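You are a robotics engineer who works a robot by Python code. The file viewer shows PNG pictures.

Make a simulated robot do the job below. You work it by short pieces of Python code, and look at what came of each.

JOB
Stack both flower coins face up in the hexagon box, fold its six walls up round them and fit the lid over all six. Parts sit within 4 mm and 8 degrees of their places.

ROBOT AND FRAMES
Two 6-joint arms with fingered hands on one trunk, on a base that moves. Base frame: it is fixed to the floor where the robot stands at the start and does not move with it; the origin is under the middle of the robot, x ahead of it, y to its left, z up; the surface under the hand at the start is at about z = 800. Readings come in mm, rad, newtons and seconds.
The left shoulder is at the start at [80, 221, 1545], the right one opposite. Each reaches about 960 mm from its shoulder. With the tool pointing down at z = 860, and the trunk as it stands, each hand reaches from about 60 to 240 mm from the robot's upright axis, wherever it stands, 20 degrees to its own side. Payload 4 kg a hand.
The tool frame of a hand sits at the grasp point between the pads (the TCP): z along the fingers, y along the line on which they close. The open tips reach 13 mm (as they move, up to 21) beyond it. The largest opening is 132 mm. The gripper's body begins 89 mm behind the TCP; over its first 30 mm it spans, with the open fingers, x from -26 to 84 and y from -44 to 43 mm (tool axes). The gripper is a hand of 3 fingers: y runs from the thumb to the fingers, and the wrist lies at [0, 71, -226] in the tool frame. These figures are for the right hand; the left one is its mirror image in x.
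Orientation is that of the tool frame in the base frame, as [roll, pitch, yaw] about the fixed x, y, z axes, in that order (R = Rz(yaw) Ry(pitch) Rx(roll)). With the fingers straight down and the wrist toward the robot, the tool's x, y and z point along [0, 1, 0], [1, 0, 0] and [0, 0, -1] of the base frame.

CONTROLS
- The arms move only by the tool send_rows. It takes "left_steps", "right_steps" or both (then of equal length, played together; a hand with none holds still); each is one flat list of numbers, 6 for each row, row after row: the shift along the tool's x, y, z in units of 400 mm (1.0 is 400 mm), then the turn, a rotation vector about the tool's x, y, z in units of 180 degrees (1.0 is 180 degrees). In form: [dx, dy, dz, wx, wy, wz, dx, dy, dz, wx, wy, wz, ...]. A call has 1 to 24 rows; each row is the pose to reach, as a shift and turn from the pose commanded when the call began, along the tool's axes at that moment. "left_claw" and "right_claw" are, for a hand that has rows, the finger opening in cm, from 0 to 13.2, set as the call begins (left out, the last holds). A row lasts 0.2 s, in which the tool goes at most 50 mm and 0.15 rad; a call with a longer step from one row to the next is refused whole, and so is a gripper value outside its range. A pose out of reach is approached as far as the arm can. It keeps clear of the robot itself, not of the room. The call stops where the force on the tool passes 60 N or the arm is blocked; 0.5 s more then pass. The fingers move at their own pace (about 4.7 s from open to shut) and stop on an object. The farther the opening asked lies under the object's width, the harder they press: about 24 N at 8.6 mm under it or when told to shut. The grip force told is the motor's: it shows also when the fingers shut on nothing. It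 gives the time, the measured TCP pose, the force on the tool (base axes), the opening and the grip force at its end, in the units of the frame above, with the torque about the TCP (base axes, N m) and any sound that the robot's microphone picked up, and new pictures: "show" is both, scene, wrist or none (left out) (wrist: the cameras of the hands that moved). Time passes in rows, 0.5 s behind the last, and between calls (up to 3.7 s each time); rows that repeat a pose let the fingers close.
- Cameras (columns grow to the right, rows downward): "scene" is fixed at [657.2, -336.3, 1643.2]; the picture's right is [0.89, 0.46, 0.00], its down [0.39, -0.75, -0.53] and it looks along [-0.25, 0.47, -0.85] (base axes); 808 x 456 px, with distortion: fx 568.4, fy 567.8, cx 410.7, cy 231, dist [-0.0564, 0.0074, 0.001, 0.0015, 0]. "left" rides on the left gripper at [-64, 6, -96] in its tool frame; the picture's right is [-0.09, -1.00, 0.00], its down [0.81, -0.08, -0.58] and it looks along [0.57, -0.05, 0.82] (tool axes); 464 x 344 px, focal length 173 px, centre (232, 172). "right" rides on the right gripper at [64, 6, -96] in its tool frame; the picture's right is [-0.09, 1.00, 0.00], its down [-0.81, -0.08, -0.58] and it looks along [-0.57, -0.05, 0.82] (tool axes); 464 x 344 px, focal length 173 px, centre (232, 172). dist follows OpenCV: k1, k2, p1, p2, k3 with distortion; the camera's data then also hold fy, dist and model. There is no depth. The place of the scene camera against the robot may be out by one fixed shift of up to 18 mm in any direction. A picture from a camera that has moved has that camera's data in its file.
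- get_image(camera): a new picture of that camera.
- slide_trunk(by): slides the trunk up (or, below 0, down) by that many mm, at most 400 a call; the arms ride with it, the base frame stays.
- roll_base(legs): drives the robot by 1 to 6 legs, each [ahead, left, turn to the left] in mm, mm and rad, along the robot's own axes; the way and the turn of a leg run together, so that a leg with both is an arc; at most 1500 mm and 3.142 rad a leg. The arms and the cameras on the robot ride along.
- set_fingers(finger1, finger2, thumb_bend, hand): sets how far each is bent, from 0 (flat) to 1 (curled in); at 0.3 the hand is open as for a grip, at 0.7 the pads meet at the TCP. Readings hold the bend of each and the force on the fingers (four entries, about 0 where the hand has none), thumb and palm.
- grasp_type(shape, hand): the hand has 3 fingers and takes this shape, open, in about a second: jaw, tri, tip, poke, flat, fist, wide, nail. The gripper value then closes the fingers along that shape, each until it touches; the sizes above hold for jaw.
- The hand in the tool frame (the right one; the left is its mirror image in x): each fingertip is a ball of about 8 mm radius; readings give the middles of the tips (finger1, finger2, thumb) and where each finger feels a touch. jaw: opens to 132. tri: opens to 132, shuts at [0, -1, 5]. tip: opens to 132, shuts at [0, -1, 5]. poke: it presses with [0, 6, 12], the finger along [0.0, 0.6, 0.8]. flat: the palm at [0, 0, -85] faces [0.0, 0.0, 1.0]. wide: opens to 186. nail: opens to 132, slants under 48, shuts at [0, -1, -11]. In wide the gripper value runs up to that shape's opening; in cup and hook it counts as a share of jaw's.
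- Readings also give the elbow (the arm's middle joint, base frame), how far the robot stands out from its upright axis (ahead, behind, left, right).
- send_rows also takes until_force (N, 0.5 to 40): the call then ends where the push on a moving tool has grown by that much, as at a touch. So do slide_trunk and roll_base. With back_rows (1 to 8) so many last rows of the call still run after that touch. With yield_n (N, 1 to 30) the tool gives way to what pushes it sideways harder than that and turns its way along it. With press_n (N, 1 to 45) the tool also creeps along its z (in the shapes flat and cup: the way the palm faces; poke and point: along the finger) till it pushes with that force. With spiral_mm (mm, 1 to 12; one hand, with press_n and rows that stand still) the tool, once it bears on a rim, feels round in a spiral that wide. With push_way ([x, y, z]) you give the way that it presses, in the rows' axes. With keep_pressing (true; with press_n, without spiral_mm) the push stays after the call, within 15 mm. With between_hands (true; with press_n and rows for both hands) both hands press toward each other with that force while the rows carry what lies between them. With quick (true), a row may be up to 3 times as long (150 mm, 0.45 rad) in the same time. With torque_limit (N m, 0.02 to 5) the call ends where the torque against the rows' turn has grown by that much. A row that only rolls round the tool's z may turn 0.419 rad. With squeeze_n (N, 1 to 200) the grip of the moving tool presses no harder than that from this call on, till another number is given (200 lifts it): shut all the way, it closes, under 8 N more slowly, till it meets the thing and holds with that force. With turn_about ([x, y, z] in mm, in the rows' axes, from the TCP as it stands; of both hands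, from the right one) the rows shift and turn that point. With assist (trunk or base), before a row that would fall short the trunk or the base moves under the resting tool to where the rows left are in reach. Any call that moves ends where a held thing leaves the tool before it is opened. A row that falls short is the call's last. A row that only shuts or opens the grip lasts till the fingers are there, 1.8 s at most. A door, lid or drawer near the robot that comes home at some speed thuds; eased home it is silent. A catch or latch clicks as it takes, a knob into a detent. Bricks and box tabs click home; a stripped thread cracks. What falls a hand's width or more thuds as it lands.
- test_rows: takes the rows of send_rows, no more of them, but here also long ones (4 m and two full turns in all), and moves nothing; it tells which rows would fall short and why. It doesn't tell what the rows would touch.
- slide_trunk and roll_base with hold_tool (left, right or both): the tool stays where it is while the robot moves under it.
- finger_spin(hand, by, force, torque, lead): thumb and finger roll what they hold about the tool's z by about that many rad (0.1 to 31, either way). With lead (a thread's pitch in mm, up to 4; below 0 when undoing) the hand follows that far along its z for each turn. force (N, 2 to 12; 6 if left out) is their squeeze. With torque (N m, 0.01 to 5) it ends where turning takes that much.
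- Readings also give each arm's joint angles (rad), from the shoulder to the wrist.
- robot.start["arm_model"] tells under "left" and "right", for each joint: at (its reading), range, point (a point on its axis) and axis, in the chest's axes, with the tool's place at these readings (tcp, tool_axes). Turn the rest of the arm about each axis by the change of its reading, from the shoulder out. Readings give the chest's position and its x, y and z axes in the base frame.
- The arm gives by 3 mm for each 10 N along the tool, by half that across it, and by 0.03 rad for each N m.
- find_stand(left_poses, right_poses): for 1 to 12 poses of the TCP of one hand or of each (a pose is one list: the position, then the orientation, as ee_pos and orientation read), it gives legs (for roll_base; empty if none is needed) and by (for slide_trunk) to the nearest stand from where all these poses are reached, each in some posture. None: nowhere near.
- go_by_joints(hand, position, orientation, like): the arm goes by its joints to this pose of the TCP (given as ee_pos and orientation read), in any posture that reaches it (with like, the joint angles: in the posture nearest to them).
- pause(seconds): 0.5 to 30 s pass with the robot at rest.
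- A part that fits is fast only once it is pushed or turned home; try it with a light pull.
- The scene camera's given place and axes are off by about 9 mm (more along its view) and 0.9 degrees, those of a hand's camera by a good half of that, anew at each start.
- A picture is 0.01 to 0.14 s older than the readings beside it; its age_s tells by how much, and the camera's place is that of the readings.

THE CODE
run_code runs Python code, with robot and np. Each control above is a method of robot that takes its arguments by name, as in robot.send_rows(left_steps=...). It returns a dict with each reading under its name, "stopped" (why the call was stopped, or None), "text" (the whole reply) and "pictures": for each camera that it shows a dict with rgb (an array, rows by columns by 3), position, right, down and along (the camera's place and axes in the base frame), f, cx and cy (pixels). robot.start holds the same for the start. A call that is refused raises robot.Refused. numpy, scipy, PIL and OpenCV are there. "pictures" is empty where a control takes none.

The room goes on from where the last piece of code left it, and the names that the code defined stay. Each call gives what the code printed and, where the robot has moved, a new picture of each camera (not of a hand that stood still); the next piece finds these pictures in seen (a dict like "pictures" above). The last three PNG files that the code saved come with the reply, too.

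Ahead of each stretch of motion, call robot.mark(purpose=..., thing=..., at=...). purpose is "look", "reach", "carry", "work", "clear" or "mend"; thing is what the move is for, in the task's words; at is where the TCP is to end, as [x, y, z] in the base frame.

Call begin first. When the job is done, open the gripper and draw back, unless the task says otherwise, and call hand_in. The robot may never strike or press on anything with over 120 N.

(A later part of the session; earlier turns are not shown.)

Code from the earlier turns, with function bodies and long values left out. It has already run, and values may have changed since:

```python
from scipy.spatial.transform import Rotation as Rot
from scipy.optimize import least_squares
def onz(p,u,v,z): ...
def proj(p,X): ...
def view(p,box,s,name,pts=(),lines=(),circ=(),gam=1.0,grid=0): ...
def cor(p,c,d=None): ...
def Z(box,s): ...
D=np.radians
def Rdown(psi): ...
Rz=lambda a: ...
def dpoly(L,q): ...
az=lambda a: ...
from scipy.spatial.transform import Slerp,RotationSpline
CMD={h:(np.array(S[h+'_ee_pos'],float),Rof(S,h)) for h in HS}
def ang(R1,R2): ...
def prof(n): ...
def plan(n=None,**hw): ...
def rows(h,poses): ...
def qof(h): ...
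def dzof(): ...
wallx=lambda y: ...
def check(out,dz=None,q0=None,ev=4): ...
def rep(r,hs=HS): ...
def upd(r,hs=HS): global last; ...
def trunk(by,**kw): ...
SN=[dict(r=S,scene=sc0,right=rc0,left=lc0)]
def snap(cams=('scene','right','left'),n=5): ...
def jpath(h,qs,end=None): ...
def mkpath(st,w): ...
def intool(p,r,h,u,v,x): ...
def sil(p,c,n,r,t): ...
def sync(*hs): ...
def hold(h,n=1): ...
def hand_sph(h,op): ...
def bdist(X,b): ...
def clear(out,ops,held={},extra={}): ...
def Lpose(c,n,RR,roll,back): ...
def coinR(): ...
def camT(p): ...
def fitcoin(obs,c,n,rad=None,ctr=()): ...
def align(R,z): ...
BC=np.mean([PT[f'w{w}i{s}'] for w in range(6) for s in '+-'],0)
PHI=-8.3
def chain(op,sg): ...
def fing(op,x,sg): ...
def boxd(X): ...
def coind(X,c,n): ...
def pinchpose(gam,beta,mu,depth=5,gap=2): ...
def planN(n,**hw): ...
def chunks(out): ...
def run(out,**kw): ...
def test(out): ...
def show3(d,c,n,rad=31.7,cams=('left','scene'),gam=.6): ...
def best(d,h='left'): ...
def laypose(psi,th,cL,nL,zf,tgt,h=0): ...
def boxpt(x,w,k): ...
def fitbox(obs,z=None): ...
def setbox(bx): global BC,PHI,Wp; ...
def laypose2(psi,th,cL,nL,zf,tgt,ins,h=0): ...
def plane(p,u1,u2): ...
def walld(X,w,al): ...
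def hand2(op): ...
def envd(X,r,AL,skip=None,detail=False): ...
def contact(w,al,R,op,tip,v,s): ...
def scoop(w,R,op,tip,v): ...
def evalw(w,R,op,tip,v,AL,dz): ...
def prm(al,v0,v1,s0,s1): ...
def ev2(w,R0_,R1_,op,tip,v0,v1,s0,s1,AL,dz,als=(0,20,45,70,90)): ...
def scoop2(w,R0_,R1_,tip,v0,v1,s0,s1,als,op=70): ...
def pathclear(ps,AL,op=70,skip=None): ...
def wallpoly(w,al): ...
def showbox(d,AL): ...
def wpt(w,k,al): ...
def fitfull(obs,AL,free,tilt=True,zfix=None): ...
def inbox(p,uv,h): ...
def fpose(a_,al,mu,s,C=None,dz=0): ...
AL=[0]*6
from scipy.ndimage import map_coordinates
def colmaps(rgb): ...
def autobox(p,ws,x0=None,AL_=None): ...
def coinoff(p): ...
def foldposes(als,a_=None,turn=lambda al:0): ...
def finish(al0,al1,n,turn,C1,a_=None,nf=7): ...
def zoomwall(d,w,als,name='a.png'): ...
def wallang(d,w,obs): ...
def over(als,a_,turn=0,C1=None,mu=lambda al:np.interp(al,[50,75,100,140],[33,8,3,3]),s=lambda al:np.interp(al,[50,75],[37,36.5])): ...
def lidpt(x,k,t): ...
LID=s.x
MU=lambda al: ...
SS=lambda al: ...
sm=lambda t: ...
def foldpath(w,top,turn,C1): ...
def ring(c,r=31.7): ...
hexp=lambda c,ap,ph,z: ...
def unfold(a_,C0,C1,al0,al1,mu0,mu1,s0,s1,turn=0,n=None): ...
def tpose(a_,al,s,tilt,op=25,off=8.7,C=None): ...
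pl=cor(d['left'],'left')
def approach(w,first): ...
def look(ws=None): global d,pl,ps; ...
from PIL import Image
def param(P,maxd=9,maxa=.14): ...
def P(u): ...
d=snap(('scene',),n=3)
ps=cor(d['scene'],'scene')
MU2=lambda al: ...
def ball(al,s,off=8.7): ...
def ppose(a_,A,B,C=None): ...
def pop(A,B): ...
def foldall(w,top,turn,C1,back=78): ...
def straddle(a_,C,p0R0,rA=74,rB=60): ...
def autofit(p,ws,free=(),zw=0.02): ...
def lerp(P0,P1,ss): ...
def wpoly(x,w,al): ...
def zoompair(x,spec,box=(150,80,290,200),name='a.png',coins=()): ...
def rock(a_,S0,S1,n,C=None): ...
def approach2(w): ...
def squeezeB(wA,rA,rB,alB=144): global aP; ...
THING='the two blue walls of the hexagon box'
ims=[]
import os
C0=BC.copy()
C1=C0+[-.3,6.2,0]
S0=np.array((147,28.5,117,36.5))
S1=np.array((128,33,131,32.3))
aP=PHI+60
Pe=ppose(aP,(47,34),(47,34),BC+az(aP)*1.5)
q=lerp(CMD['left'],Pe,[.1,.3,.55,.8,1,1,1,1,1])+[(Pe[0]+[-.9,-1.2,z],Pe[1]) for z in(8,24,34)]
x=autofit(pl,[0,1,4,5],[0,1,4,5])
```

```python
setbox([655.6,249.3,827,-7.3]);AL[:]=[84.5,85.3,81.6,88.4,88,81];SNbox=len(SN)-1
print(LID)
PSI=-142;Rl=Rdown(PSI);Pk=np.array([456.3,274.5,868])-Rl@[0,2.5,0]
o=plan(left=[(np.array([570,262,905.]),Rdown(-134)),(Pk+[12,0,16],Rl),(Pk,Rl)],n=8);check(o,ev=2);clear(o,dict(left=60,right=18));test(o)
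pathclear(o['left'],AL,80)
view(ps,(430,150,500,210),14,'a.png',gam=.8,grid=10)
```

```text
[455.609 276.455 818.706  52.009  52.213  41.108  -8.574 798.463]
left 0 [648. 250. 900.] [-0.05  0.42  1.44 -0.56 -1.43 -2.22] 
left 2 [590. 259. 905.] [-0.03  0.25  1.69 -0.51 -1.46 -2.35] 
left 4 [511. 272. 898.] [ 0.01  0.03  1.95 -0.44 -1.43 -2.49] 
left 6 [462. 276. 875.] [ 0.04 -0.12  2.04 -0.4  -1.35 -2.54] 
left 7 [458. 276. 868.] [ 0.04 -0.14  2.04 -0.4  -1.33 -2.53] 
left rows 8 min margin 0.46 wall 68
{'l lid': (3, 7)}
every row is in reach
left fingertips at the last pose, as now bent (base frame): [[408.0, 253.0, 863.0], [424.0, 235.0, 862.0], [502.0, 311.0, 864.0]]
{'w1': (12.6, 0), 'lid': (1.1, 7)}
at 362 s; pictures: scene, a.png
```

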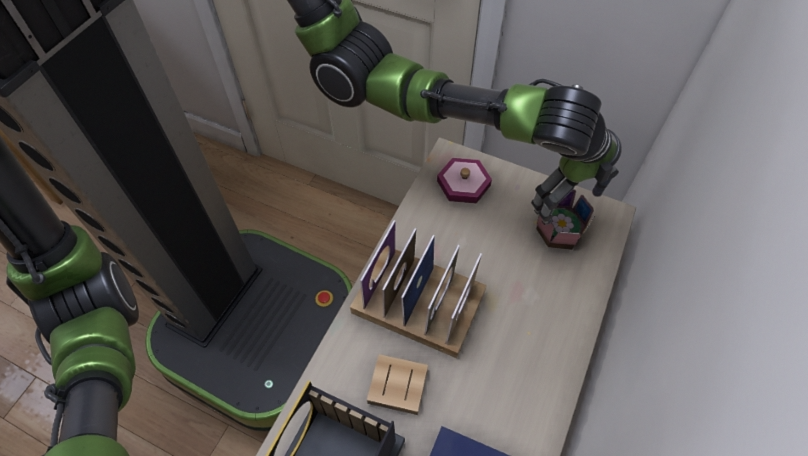

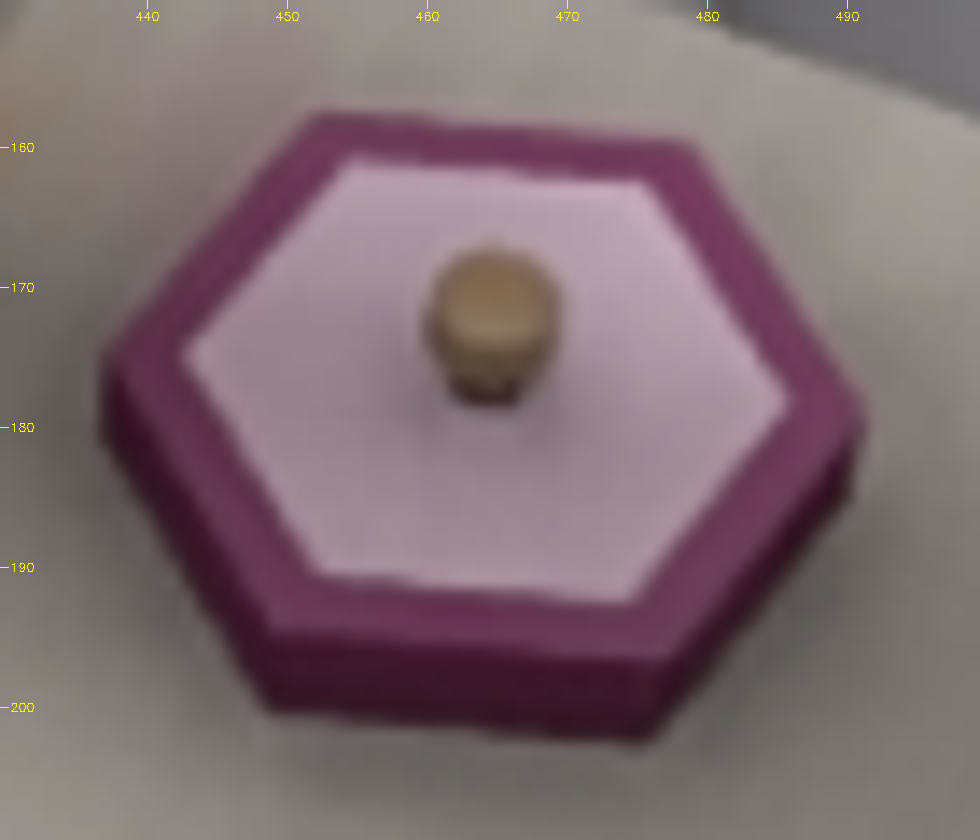

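```python
robot.mark(purpose='reach',thing='lid',at=[458,276,836])
r=run(o,left_claw=3.6)
d=snap(('scene','left'));ps=cor(d['scene'],'scene');pb=best(d);pl=cor(pb[2],'left')
def lidlines(p,L):return [proj(p,np.array([lidpt(L,k,t) for k in range(7)])) for t in 'tbp']
view(pl,(160,50,300,190),9,'a.png',lines=[],gam=.6,grid=10)
print(pb[0],pl['position'])
```

```text
t 363.5 stopped: None chest [3.6, -0.5, 1393.0] {}
  left pos [458.0, 276.9, 868.1] err [-0.3  0.9  0.1] 0.004 F [-0.3, -0.5, 0.5] open 36.6 grip 0.1 [0.0, 0.0, 0.0, 0.1, 0.0, 0.0] [[-11.4, 25.3, 6.1], [11.4, 26.1, 5.8], [0.0, -26.9, 3.7]]
snap 76
[458.422 276.105 867.659] [417.082 322.516 970.112]
at 364 s; pictures: scene, left, a.png
```

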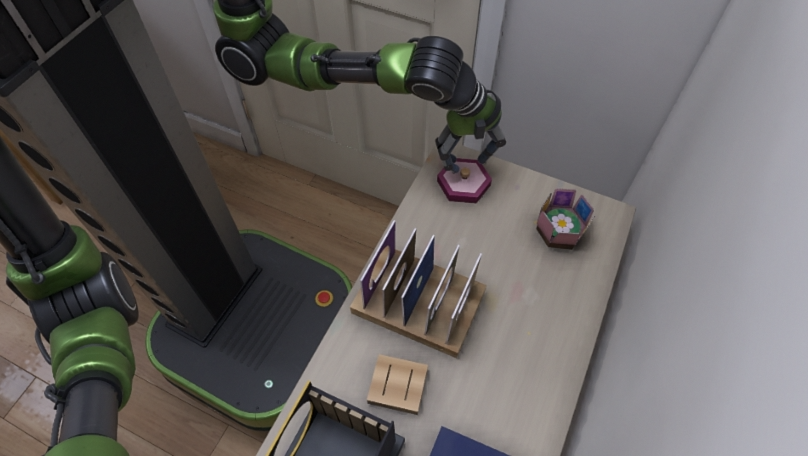

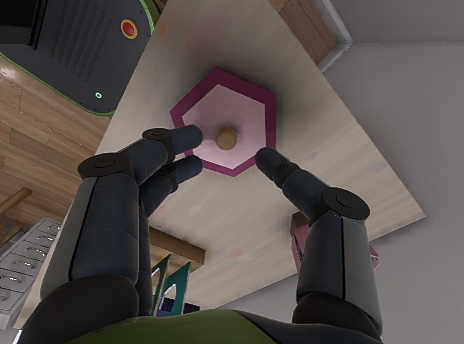

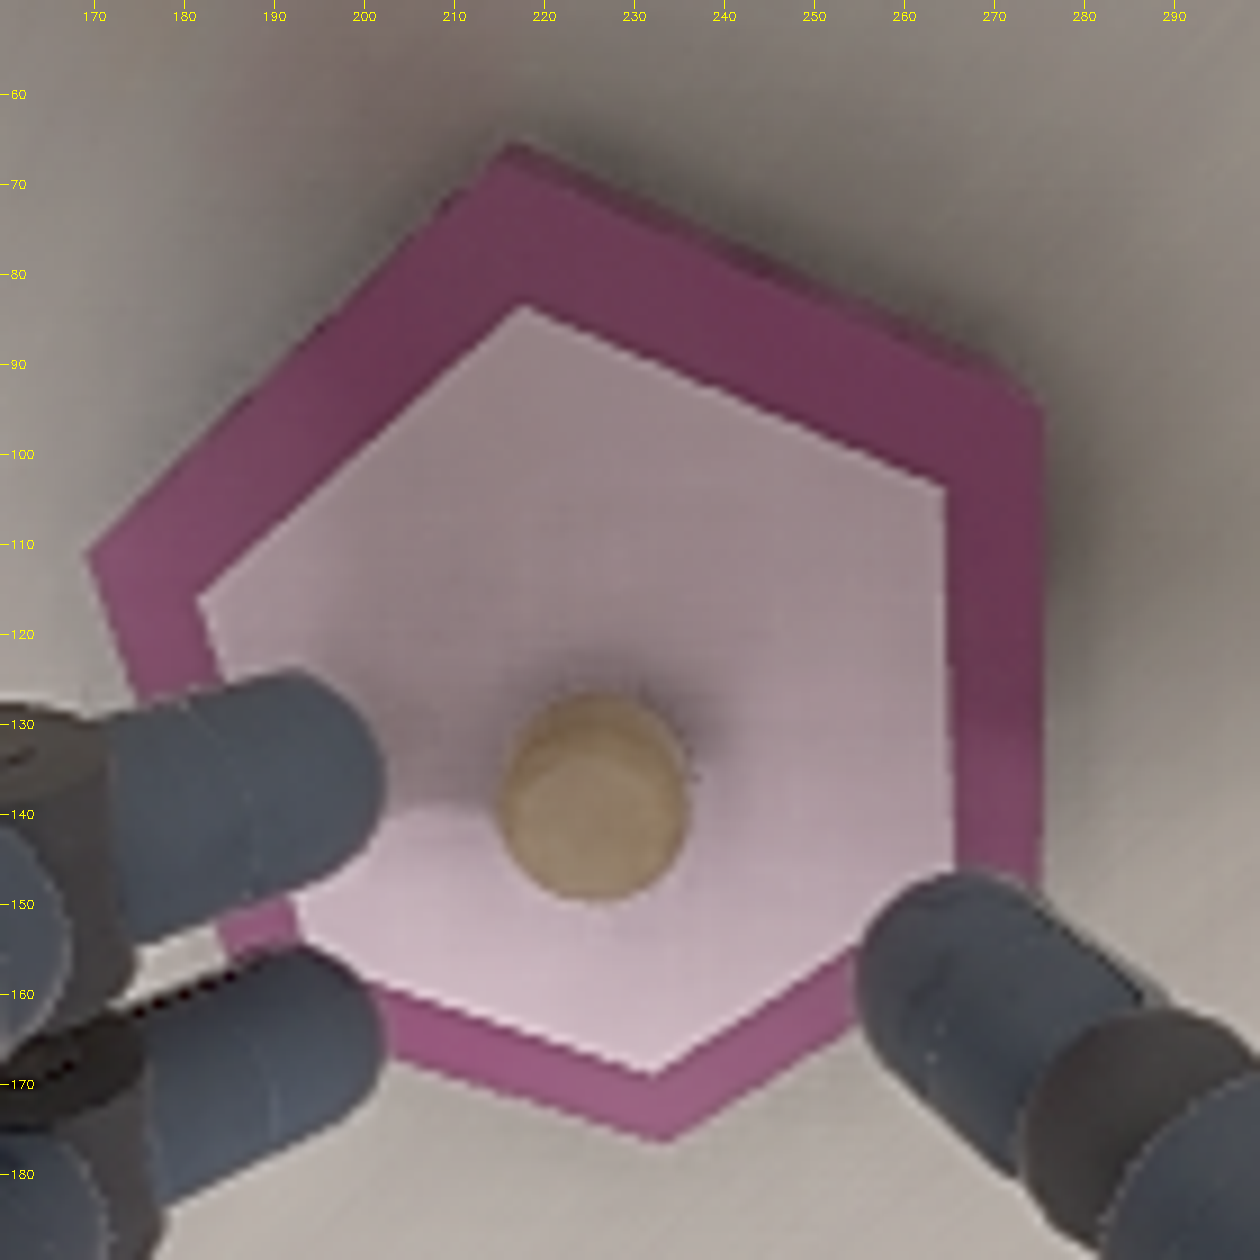

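```python
za=Z((160,50,300,190),9);zb=Z((430,150,500,210),14);ps0=cor(SN[SNbox]['scene'],'scene')
raw=[(pl,'p',za(523,304)),(pl,'p',za(945,486)),(pl,'p',za(197,597)),(pl,'p',za(654,1075)),(pl,'t',za(87,553)),(pl,'t',za(665,1145)),(pl,'t',za(1046,405)),(pl,'b',za(514,141)),(pl,'t',za(497,163)),
(ps0,'p',zb(346,160)),(ps0,'p',zb(645,181)),(ps0,'p',zb(790,404)),(ps0,'p',zb(630,604)),(ps0,'p',zb(318,573)),(ps0,'p',zb(182,355)),(ps0,'t',zb(312,110)),(ps0,'t',zb(694,141)),(ps0,'t',zb(872,412)),(ps0,'t',zb(100,350)),(ps0,'b',zb(266,711)),(ps0,'b',zb(652,745)),(ps0,'t',zb(272,630)),(ps0,'t',zb(668,660))]
ob=[(p,min(range(6),key=lambda k:np.linalg.norm(proj(p,lidpt(LID,k,t))[0]-uv)),t,uv) for p,t,uv in raw]
s=least_squares(lambda x:np.r_[np.concatenate([proj(p,lidpt(x,k,t)+(np.r_[x[8:10],0] if p is ps0 else 0))[0]-uv for p,k,t,uv in ob]),x[8:10]*.25,(x[7]-800.3)*.5],np.r_[LID,0,0]);print(s.x.round(2),s.fun.std());L2=s.x[:8]
def knob(p,off=(0,0),spec=((819.5,5),(827,5),(828,7),(830.5,8.8),(836,8.8),(838,7))):return [proj(p,ring(np.r_[L2[:2]+off,z],r_)) for z,r_ in spec]
view(pl,(205,118,245,158),25,'a.png',lines=knob(pl),gam=.6,grid=10);view(ps0,(452,160,477,185),40,'b.png',lines=knob(ps0,s.x[8:10]),gam=.6,grid=10)
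view(ps,(525,180,605,260),13,'c.png',lines=[proj(ps,wallpoly(w,AL[w])) for w in range(6)],gam=.7,grid=10);xs=autofit(ps,[1,2],[1,2],zw=1);coinoff(ps)
```

```text
[457.13 272.95 820.25  51.68  51.47  41.02  -8.45 800.85  -0.89   1.71] 0.19242260060083943
fit [654.9 249.9 827.2  -7.6  85.4  81.3] score 0.46
coin offset [-0.9  0.5] in box [-1.   0.4] area 33.0
at 364 s; pictures: a.png, b.png, c.png
```

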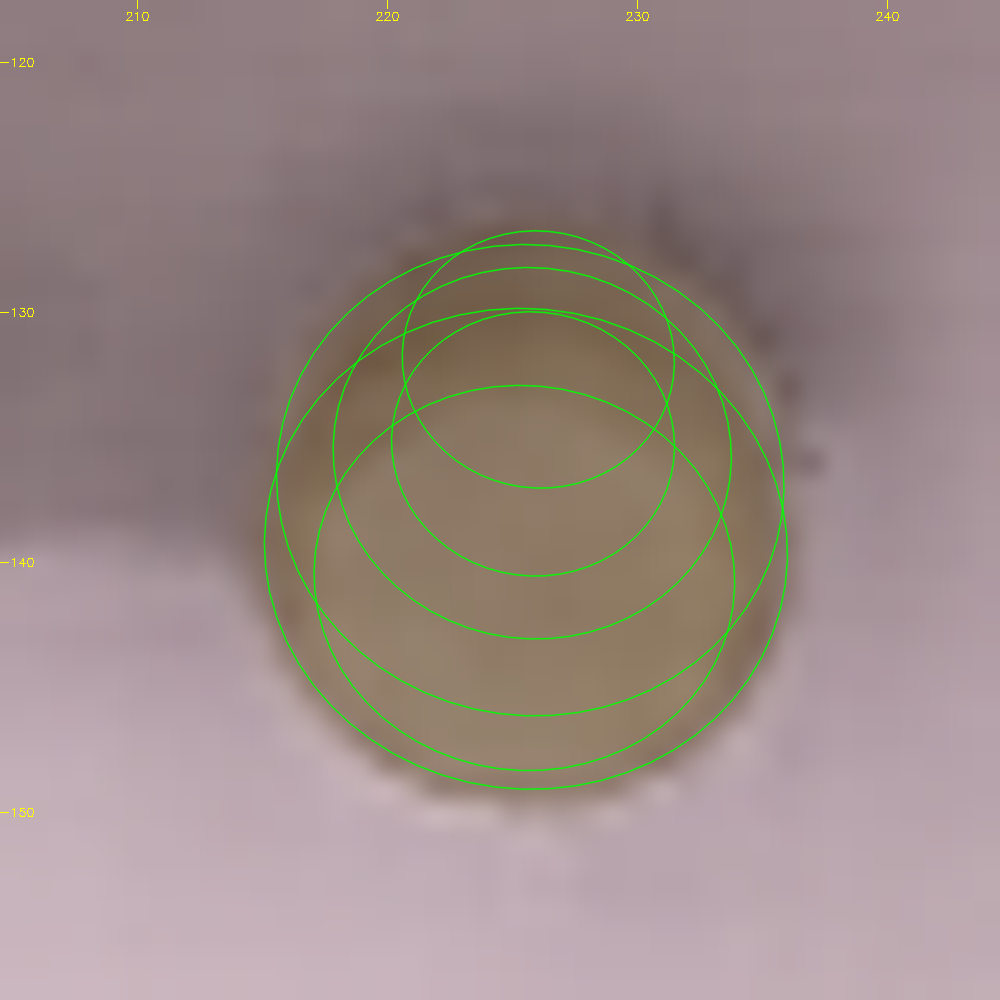

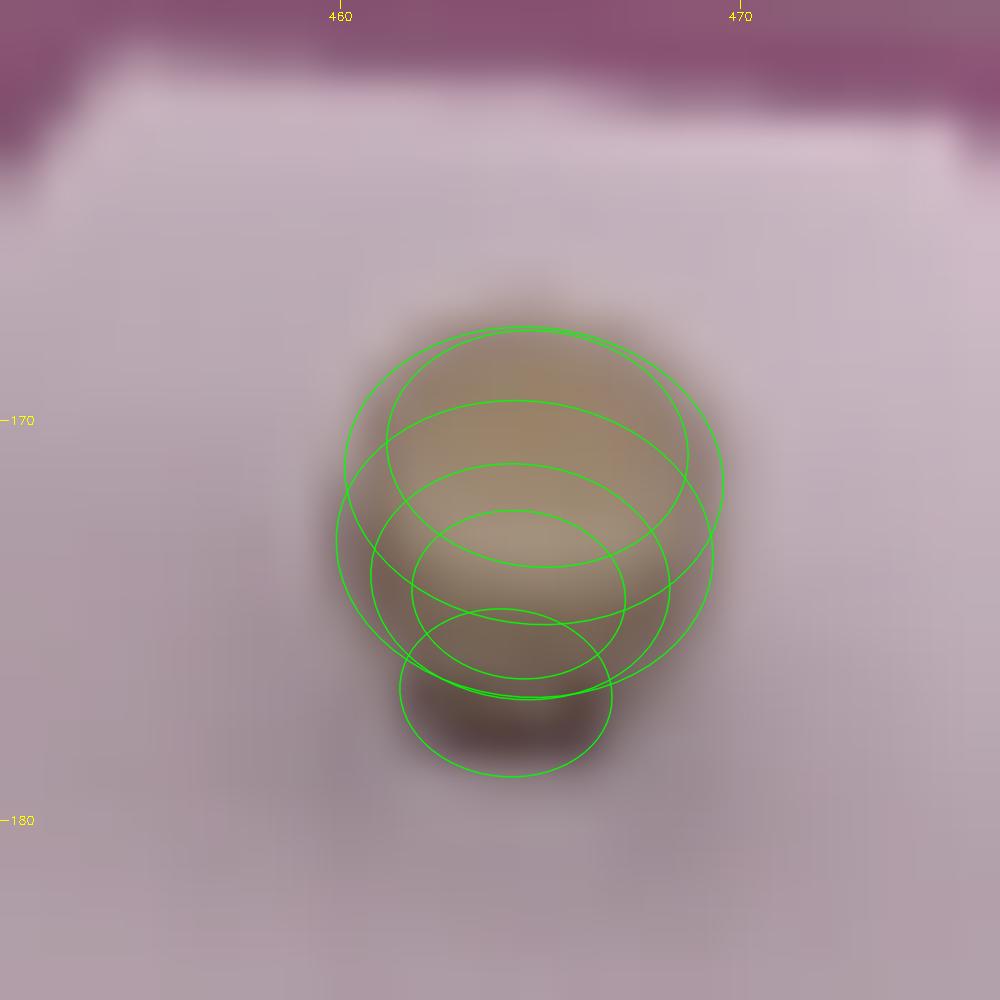

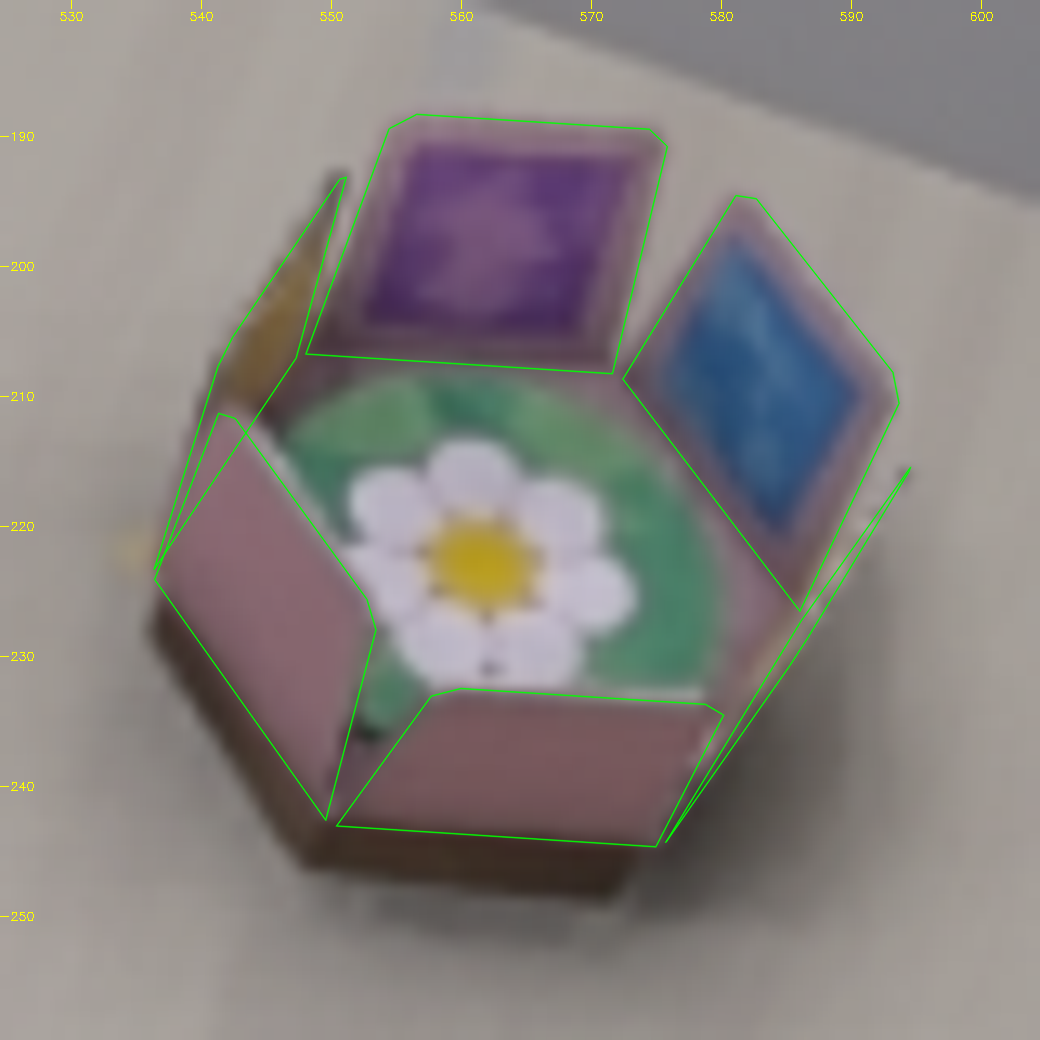

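```python
Pg=np.array([456.9,273.3,837.6])-Rl@[0,2.1,0]
r=run({'left':lerp(CMD['left'],(Pg,Rl),prof(4))})
r=run(hold('left',2),left_claw=0,squeeze_n=12)
d=snap(('scene','left'));ps=cor(d['scene'],'scene');pb=best(d);pl=cor(pb[2],'left')
view(pl,(140,55,310,215),7,'a.png',lines=lidlines(pl,L2),gam=.6,grid=10)
```

```text
t 364.7 stopped: None chest [3.5, -0.5, 1393.0] {}
  left pos [458.1, 276.7, 838.4] err [-0.5  2.1  0.8] 0.004 F [0.2, 0.3, 0.0] open 36.6 grip 0.1 [0.0, 0.0, 0.0, 0.1, 0.0, 0.0] [[-11.4, 25.3, 6.1], [11.4, 26.1, 5.8], [0.0, -26.9, 3.7]]
t 366.5 stopped: None chest [3.4, -0.6, 1393.0] {}
  left pos [457.9, 276.6, 838.3] err [-0.7  2.   0.7] 0.004 F [0.2, -0.6, 0.1] open 8.1 grip 11.4 [5.5, 6.4, 0.0, 0.0, 12.2, 0.1] [[-12.3, 10.0, 5.2], [11.8, 11.1, 5.4], [0.0, -13.0, 3.4]]
snap 77
at 367 s; pictures: scene, left, a.png
```

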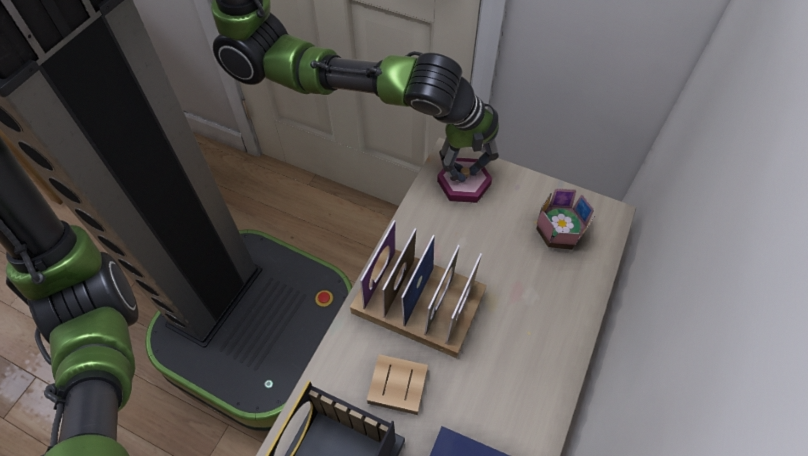

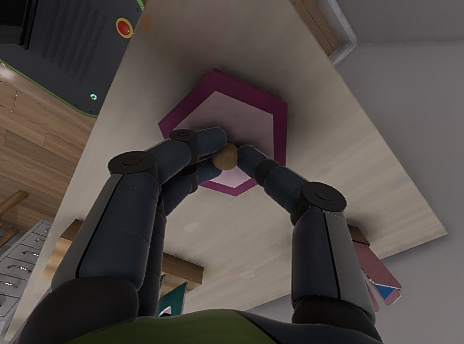

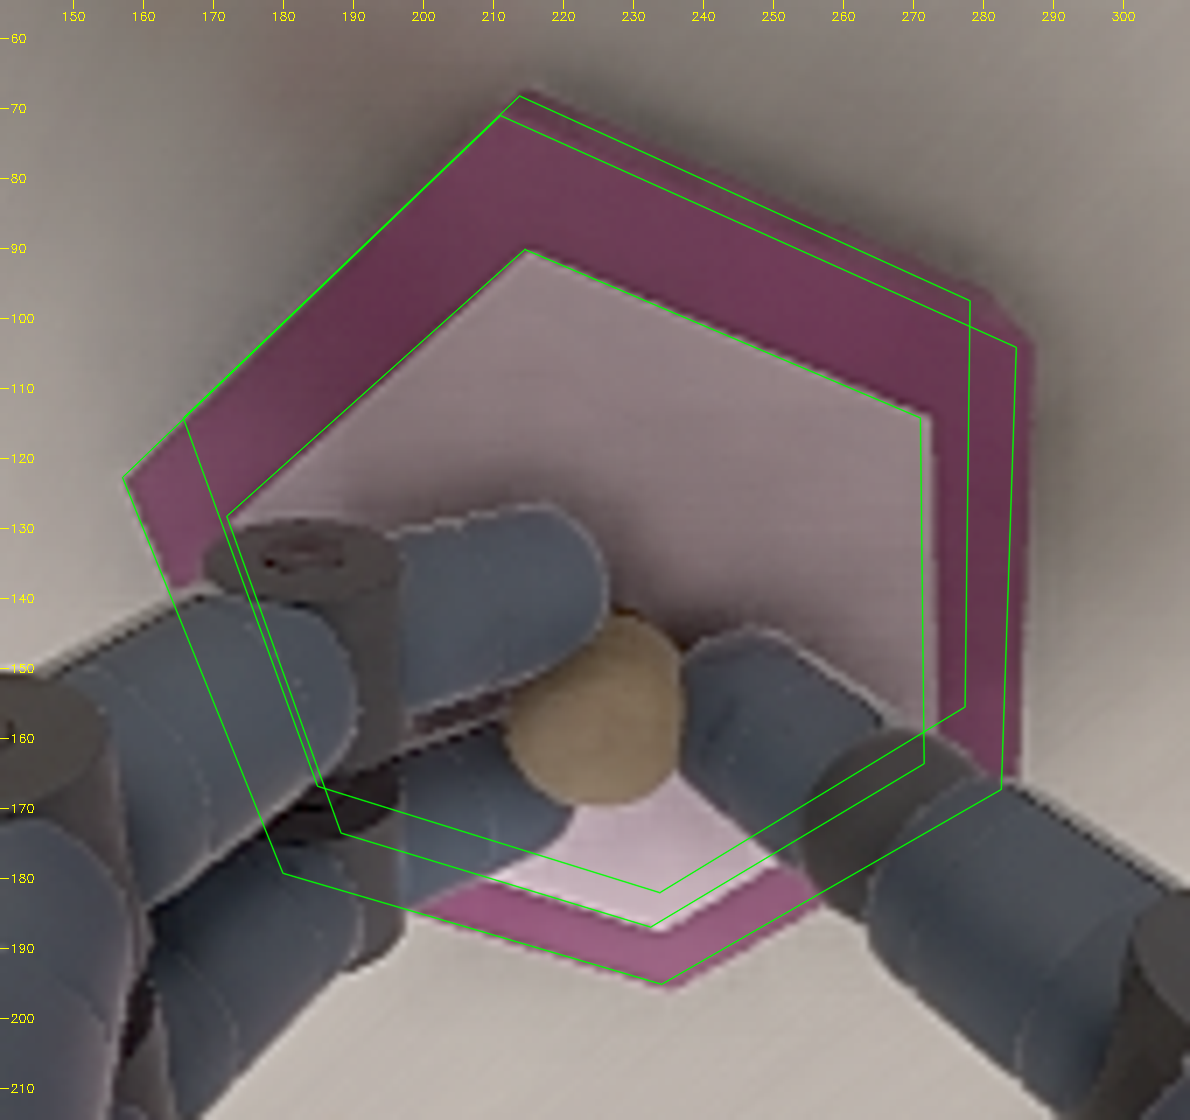

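```python
zc=Z((140,55,310,215),7)
LH=19.4
def lp(k,t):
    r_,z_={'t':(51.65,LH),'b':(51.55,0),'p':(41.02,LH+.4),'i':(49.6,0)}[t];return np.r_[0,0,z_]+r_*az(30+60*k)
def fitlid(raw,t0,R0,wt=0):
    ob=[(p,min(range(6),key=lambda k:np.linalg.norm(proj(p,t0+R0@lp(k,t))[0]-uv)),t,uv) for p,t,uv in raw]
    s=least_squares(lambda x:np.r_[np.concatenate([proj(p,t0+x[:3]+Rot.from_rotvec(D(x[3:])).as_matrix()@R0@lp(k,t))[0]-uv for p,k,t,uv in ob]),x[3:5]*wt],np.zeros(6));print('lid fit',s.x.round(1),'rms %.2f'%s.fun.std())
    return t0+s.x[:3],Rot.from_rotvec(D(s.x[3:])).as_matrix()@R0
tl,RL=fitlid([(pl,'p',zc(529,250)),(pl,'p',zc(930,416)),(pl,'p',zc(228,518)),(pl,'p',zc(657,932)),(pl,'t',zc(122,480)),(pl,'t',zc(669,992)),(pl,'t',zc(1035,343)),(pl,'b',zc(525,88))],np.r_[L2[:2],800.85],Rz(L2[6]),wt=3)
TL=(pb[1].T@(tl-pb[0]),pb[1].T@RL);print(TL[0])
def lidpose(xl,zl,tau,lat=1,C=None):
    C=BC if C is None else C;u=az(PHI+120);v=az(PHI+30)
    R=Rot.from_rotvec(D(tau)*v).as_matrix()@Rz(PHI);t=np.r_[C[:2],zl]+u*(xl+43*np.cos(D(tau)))+v*lat+[0,0,43*np.sin(D(tau))]
    Rt=R@TL[1].T;return t-Rt@TL[0],Rt
Pp=lidpose(-52,884,14);print(Pp[0],(Pp[1]@TL[1])@az(120))
o=plan(left=[(Pg+[2,0,35],Rl),(Pg+[70,-10,88],Slerp([0,1],Rot.from_matrix([Rl,Pp[1]]))(.4).as_matrix()),(Pp[0]+[-25,3,10],Pp[1]),Pp],n=11)
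check(o,ev=3);clear(o,dict(left=10,right=18))
for p,R in o['left']:
    X=np.array([p+R@(TL[0]+TL[1]@lp(k,'b')) for k in range(6)]);print(X[:,0].max().round(),X[:,2].min().round(),end=' | ')
```

```text
lid fit [0.1 1.1 2.1 0.  0.  0.2] rms 0.25
[ 0.422  2.323 35.38 ]
[665.254 234.057 928.997] [-0.374  0.895  0.242]
left 0 [459. 275. 844.] [ 0.03 -0.15  1.98 -0.41 -1.27 -2.5 ] 
left 3 [490. 271. 908.] [-0.01 -0.01  2.03 -0.46 -1.46 -2.56] 
left 6 [586. 250. 935.] [-0.11  0.28  1.72 -0.61 -1.52 -2.54] 
left 9 [660. 235. 932.] [-0.15  0.5   1.37 -0.69 -1.45 -2.46] 
left 10 [665. 234. 929.] [-0.15  0.51  1.34 -0.69 -1.43 -2.45] 
left rows 11 min margin 0.43 wall 38
{'l lid': (-8, 0), 'l wall': (51, 10)}
505.0 808.0 | 506.0 826.0 | 511.0 848.0 | 536.0 870.0 | 568.0 885.0 | 598.0 890.0 | 629.0 893.0 | 662.0 894.0 | 688.0 893.0 | 703.0 886.0 | 708.0 884.0 |
at 367 s; pictures: none, as the robot has not moved
```

```python
robot.mark(purpose='carry',thing='lid',at=[656,256,894])
r=run(o)
def lidnow():
    p,R,_=best(d);return p+R@TL[0],R@TL[1]
def looklid(n=5,over=True):
    global d,ps,pl,pb
    d=snap(('scene','left'),n=n);ps=cor(d['scene'],'scene');pb=best(d);pl=cor(pb[2],'left');showlid(over)
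def showlid(over=True):
    t,R=lidnow();f=lambda p,ws:([proj(p,np.array([t+R@lp(k,c) for k in range(7)])) for c in 'tb']+[proj(p,wallpoly(w,AL[w])) for w in ws]) if over else []
    view(pl,(140,45,310,205),7,'a.png',lines=f(pl,(1,2,3)),gam=.5,grid=10);view(ps,(525,175,610,260),13,'b.png',lines=f(ps,(0,4,5)),gam=.6,grid=10)
looklid()
```

```text
t 369.1 stopped: None chest [4.9, -1.1, 1394.3] {}
  left pos [664.4, 233.6, 928.2] err [-0.9 -0.5 -0.8] 0.004 F [0.2, 0.0, 0.0] open 8.1 grip 11.9 [5.5, 6.3, 0.0, 0.0, 12.0, 0.0] [[-12.3, 10.0, 5.2], [11.8, 11.1, 5.4], [0.3, -13.4, 3.4]]
snap 78
at 369 s; pictures: scene, left, a.png, b.png
```

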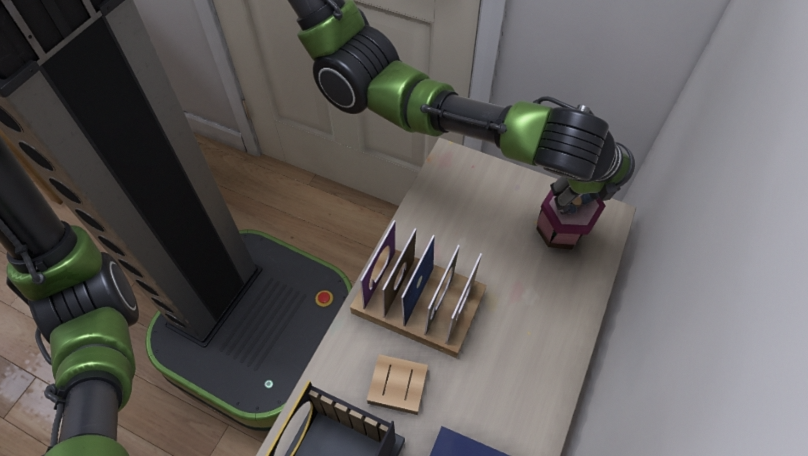

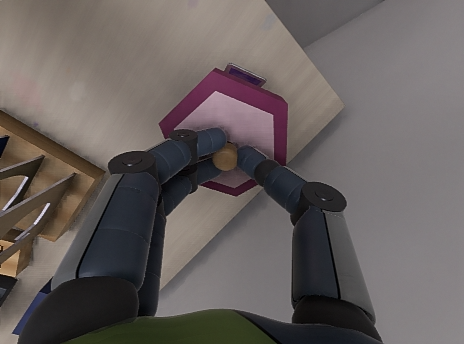

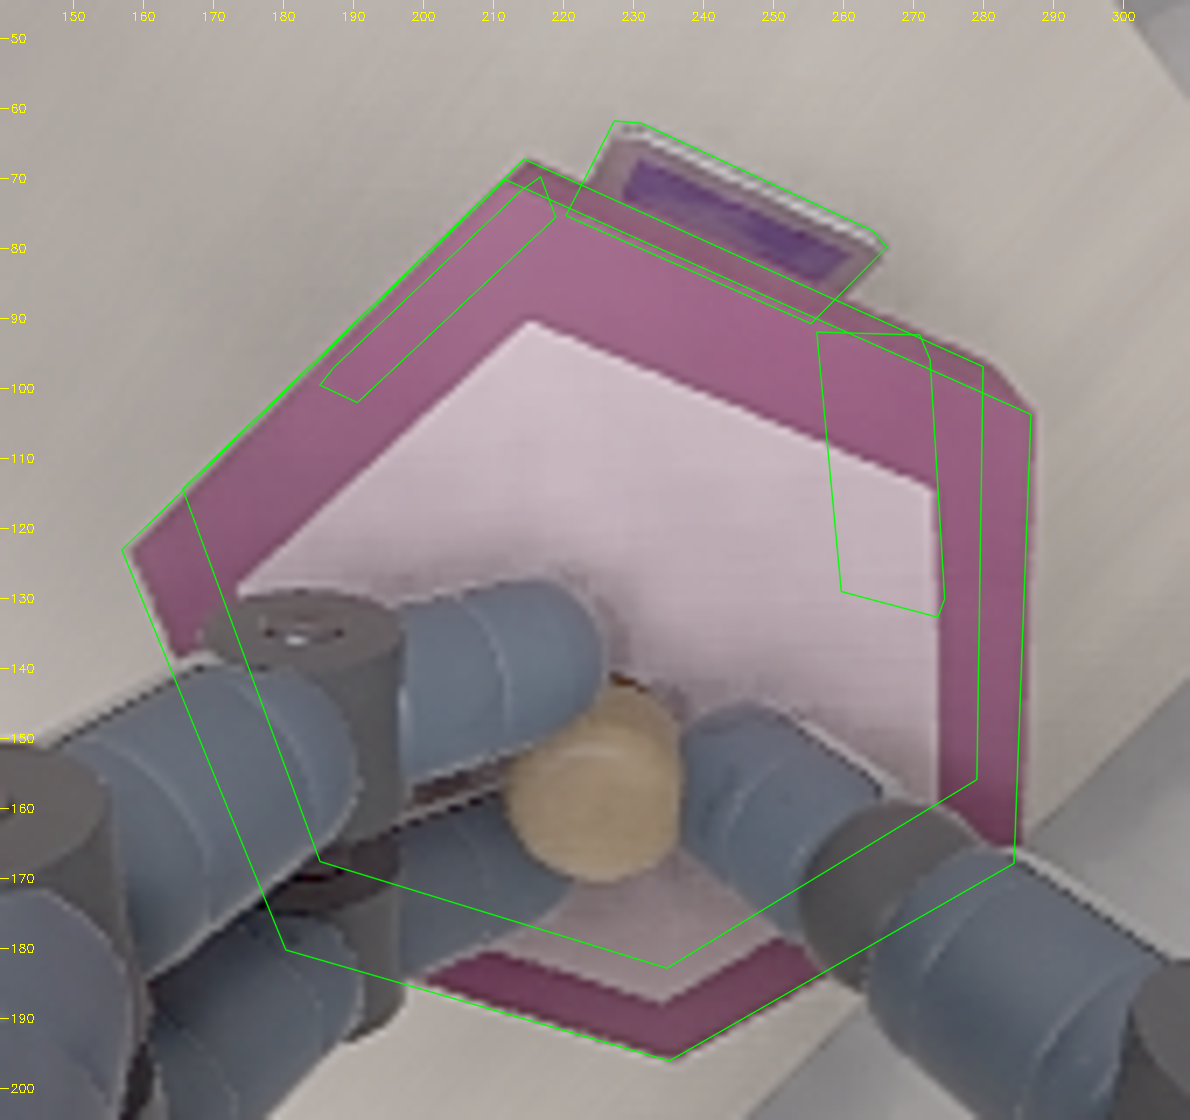

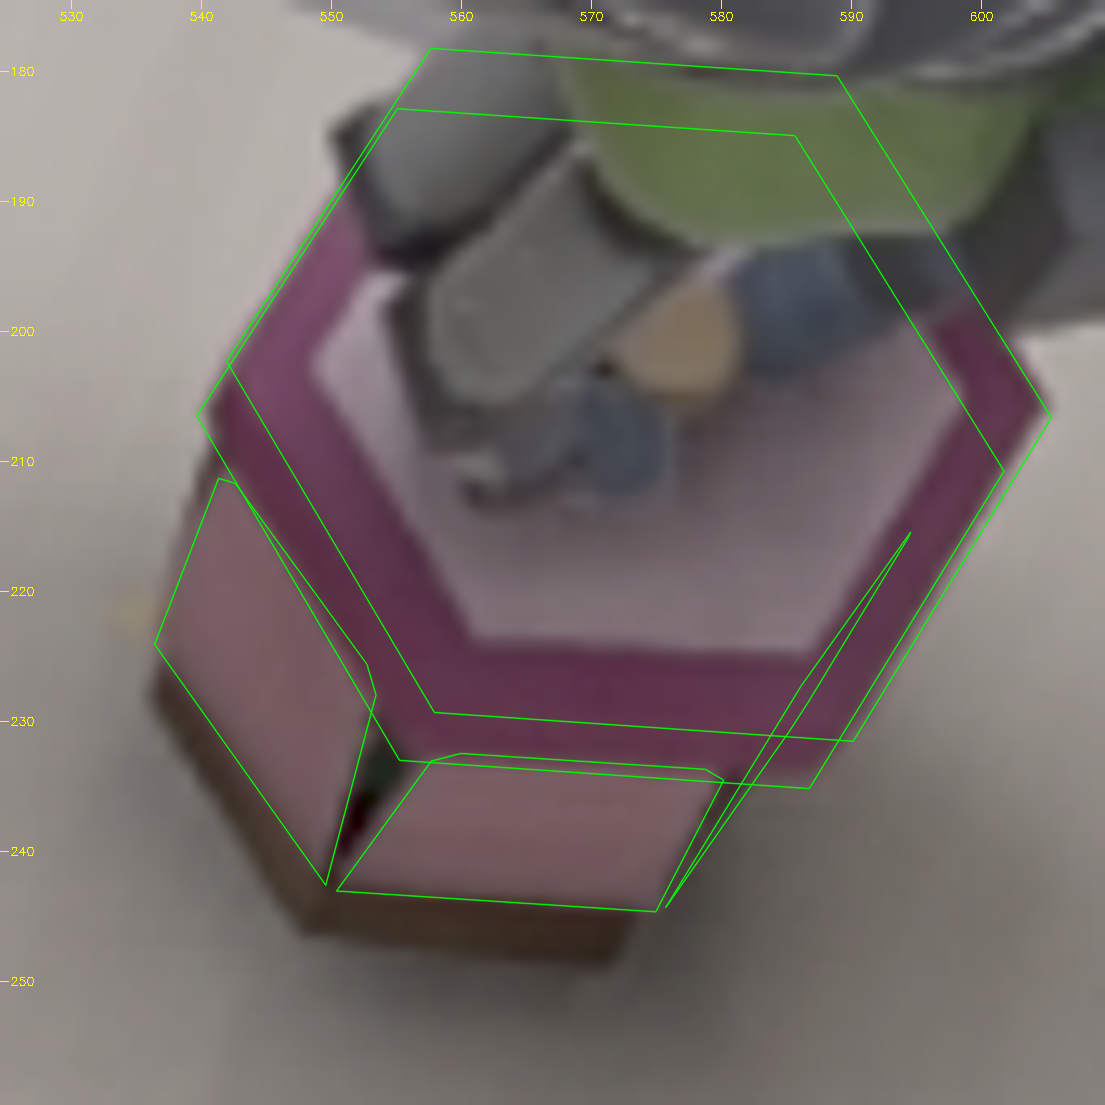

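```python
q=[lidpose(*k) for k in[(-52.5,880,14),(-52.5,874,14),(-52,869.5,14),(-49,868.3,14),(-44,868.2,13.5),(-39,868.2,13),(-35.5,868.2,12),(-34,868.2,11.5)]]
r=run({'left':q});AL[5]=92;looklid()
```

```text
t 371.1 stopped: None chest [4.7, -0.9, 1394.3] {}
  left pos [657.7, 253.0, 911.5] err [ 0.1  0.6 -0.2] 0.008 F [0.1, 0.4, 0.7] open 6.6 grip 11.5 [5.1, 6.5, 0.1, 0.2, 11.7, 0.0] [[-12.3, 10.0, 5.2], [11.8, 11.1, 5.4], [0.3, -12.8, 4.0]]
snap 79
at 371 s; pictures: scene, left, a.png, b.png
```

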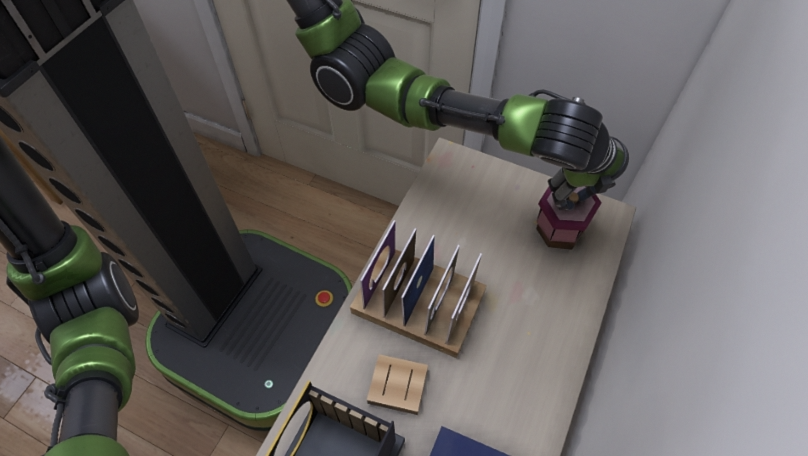

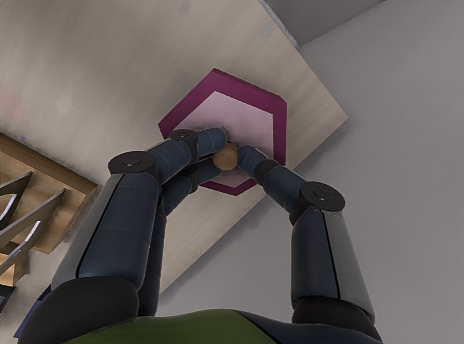

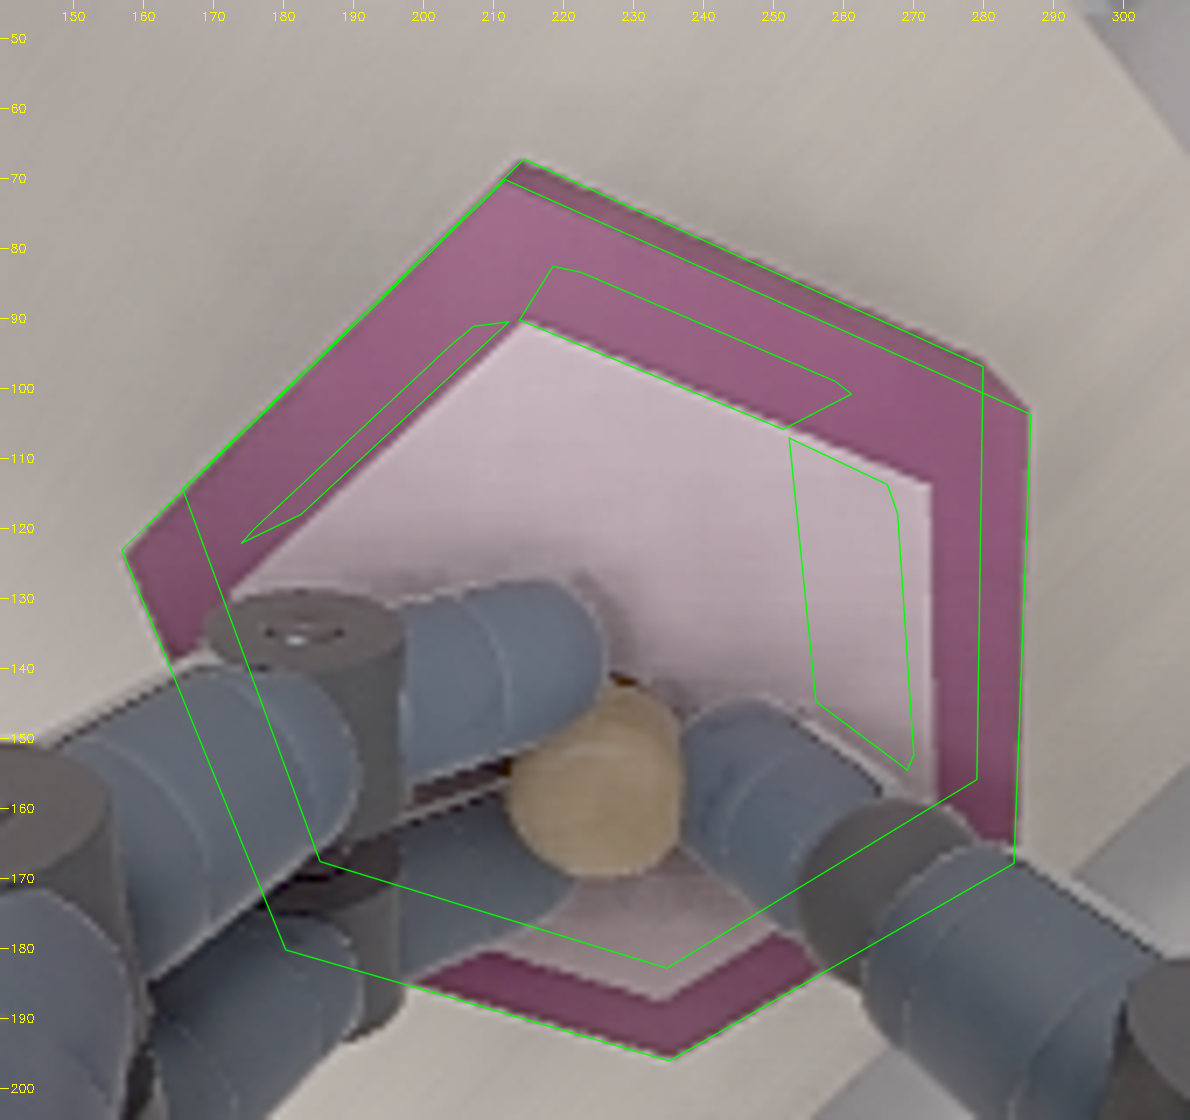

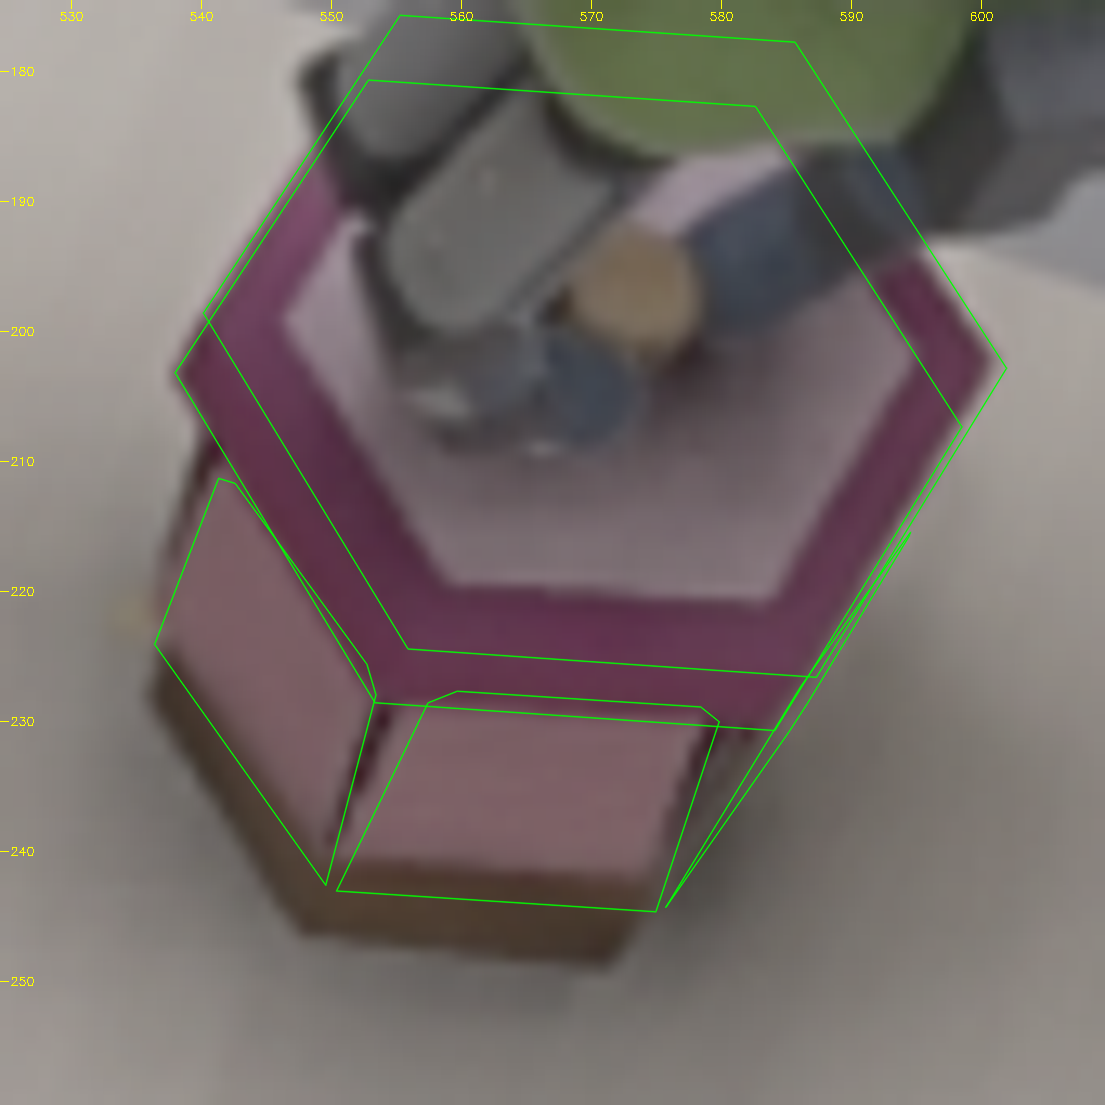

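```python
def hingeoff(p,w,C=None,rng=(-9,9)):
    C=BC if C is None else C;e=np.arange(*rng,.1);t=np.linspace(-15,15,21);f=p['rgb'].astype(float)[...,0]
    X=np.r_[C[:2],825.7]+np.multiply.outer(39.2+e,az(PHI+60*w))[:,None]+np.multiply.outer(t,az(PHI+60*w+90))[None]
    v=map_coordinates(f,proj(p,X.reshape(-1,3))[:,::-1].T,order=3).reshape(len(e),-1).mean(1);g=-np.gradient(v);i=g.argmax();m=(abs(e-e[i])<2.5)*np.maximum(g,0)**2
    return round(float((m*e).sum()/m.sum()),2)
for i in(76,77,78,79):
    p_=cor(SN[i]['scene'],'scene');print(i,hingeoff(p_,5),hingeoff(p_,4))
u_=az(PHI+120);v_=az(PHI+30)
for i in(78,79):
    p,R,_=best(SN[i]);t=p+R@TL[0];RR=R@TL[1];lo=t+RR@az(300)*43;print(i,'centre',((t-BC)@u_).round(1),((t-BC)@v_).round(1),'low edge',((lo-BC)@u_).round(1),lo[2].round(1))
p_=cor(best(SN[78])[2],'left');z7=Z((140,45,310,205),7)
for uv in[(650,125),(760,178),(868,228)]:print(((onz(p_,*z7(*uv),873.8)-BC)@u_).round(1))
z13=Z((525,175,610,260),13)
for i,pts in[(78,[(311,368),(473,638),(806,654),(965,395)]),(79,[(283,320),(446,584),(772,603),(918,350)])]:
    p,R,_=best(SN[i]);t=p+R@TL[0];RR=R@TL[1];p_=cor(SN[i]['scene'],'scene');M_=np.array([t+RR@lp(k,'p') for k in range(6)]);U=proj(p_,M_);e=[]
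    for q_ in pts:
        k=np.linalg.norm(U-z13(*q_),axis=1).argmin();e.append(onz(p_,*z13(*q_),M_[k,2])-M_[k])
    print(i,'scene minus model',(np.mean(e,0)@u_).round(1),(np.mean(e,0)@v_).round(1))
```

```text
76 -2.0 -1.55
77 -2.0 -1.54
78 -1.92 -1.56
79 -6.6 -3.22
78 centre -11.1 -0.2 low edge -52.8 884.2
79 centre 8.3 1.3 low edge -33.8 868.1
45.6
45.5
45.5
78 scene minus model 1.2 -0.3
79 scene minus model 0.4 -0.5
at 371 s; pictures: none, as the robot has not moved
```

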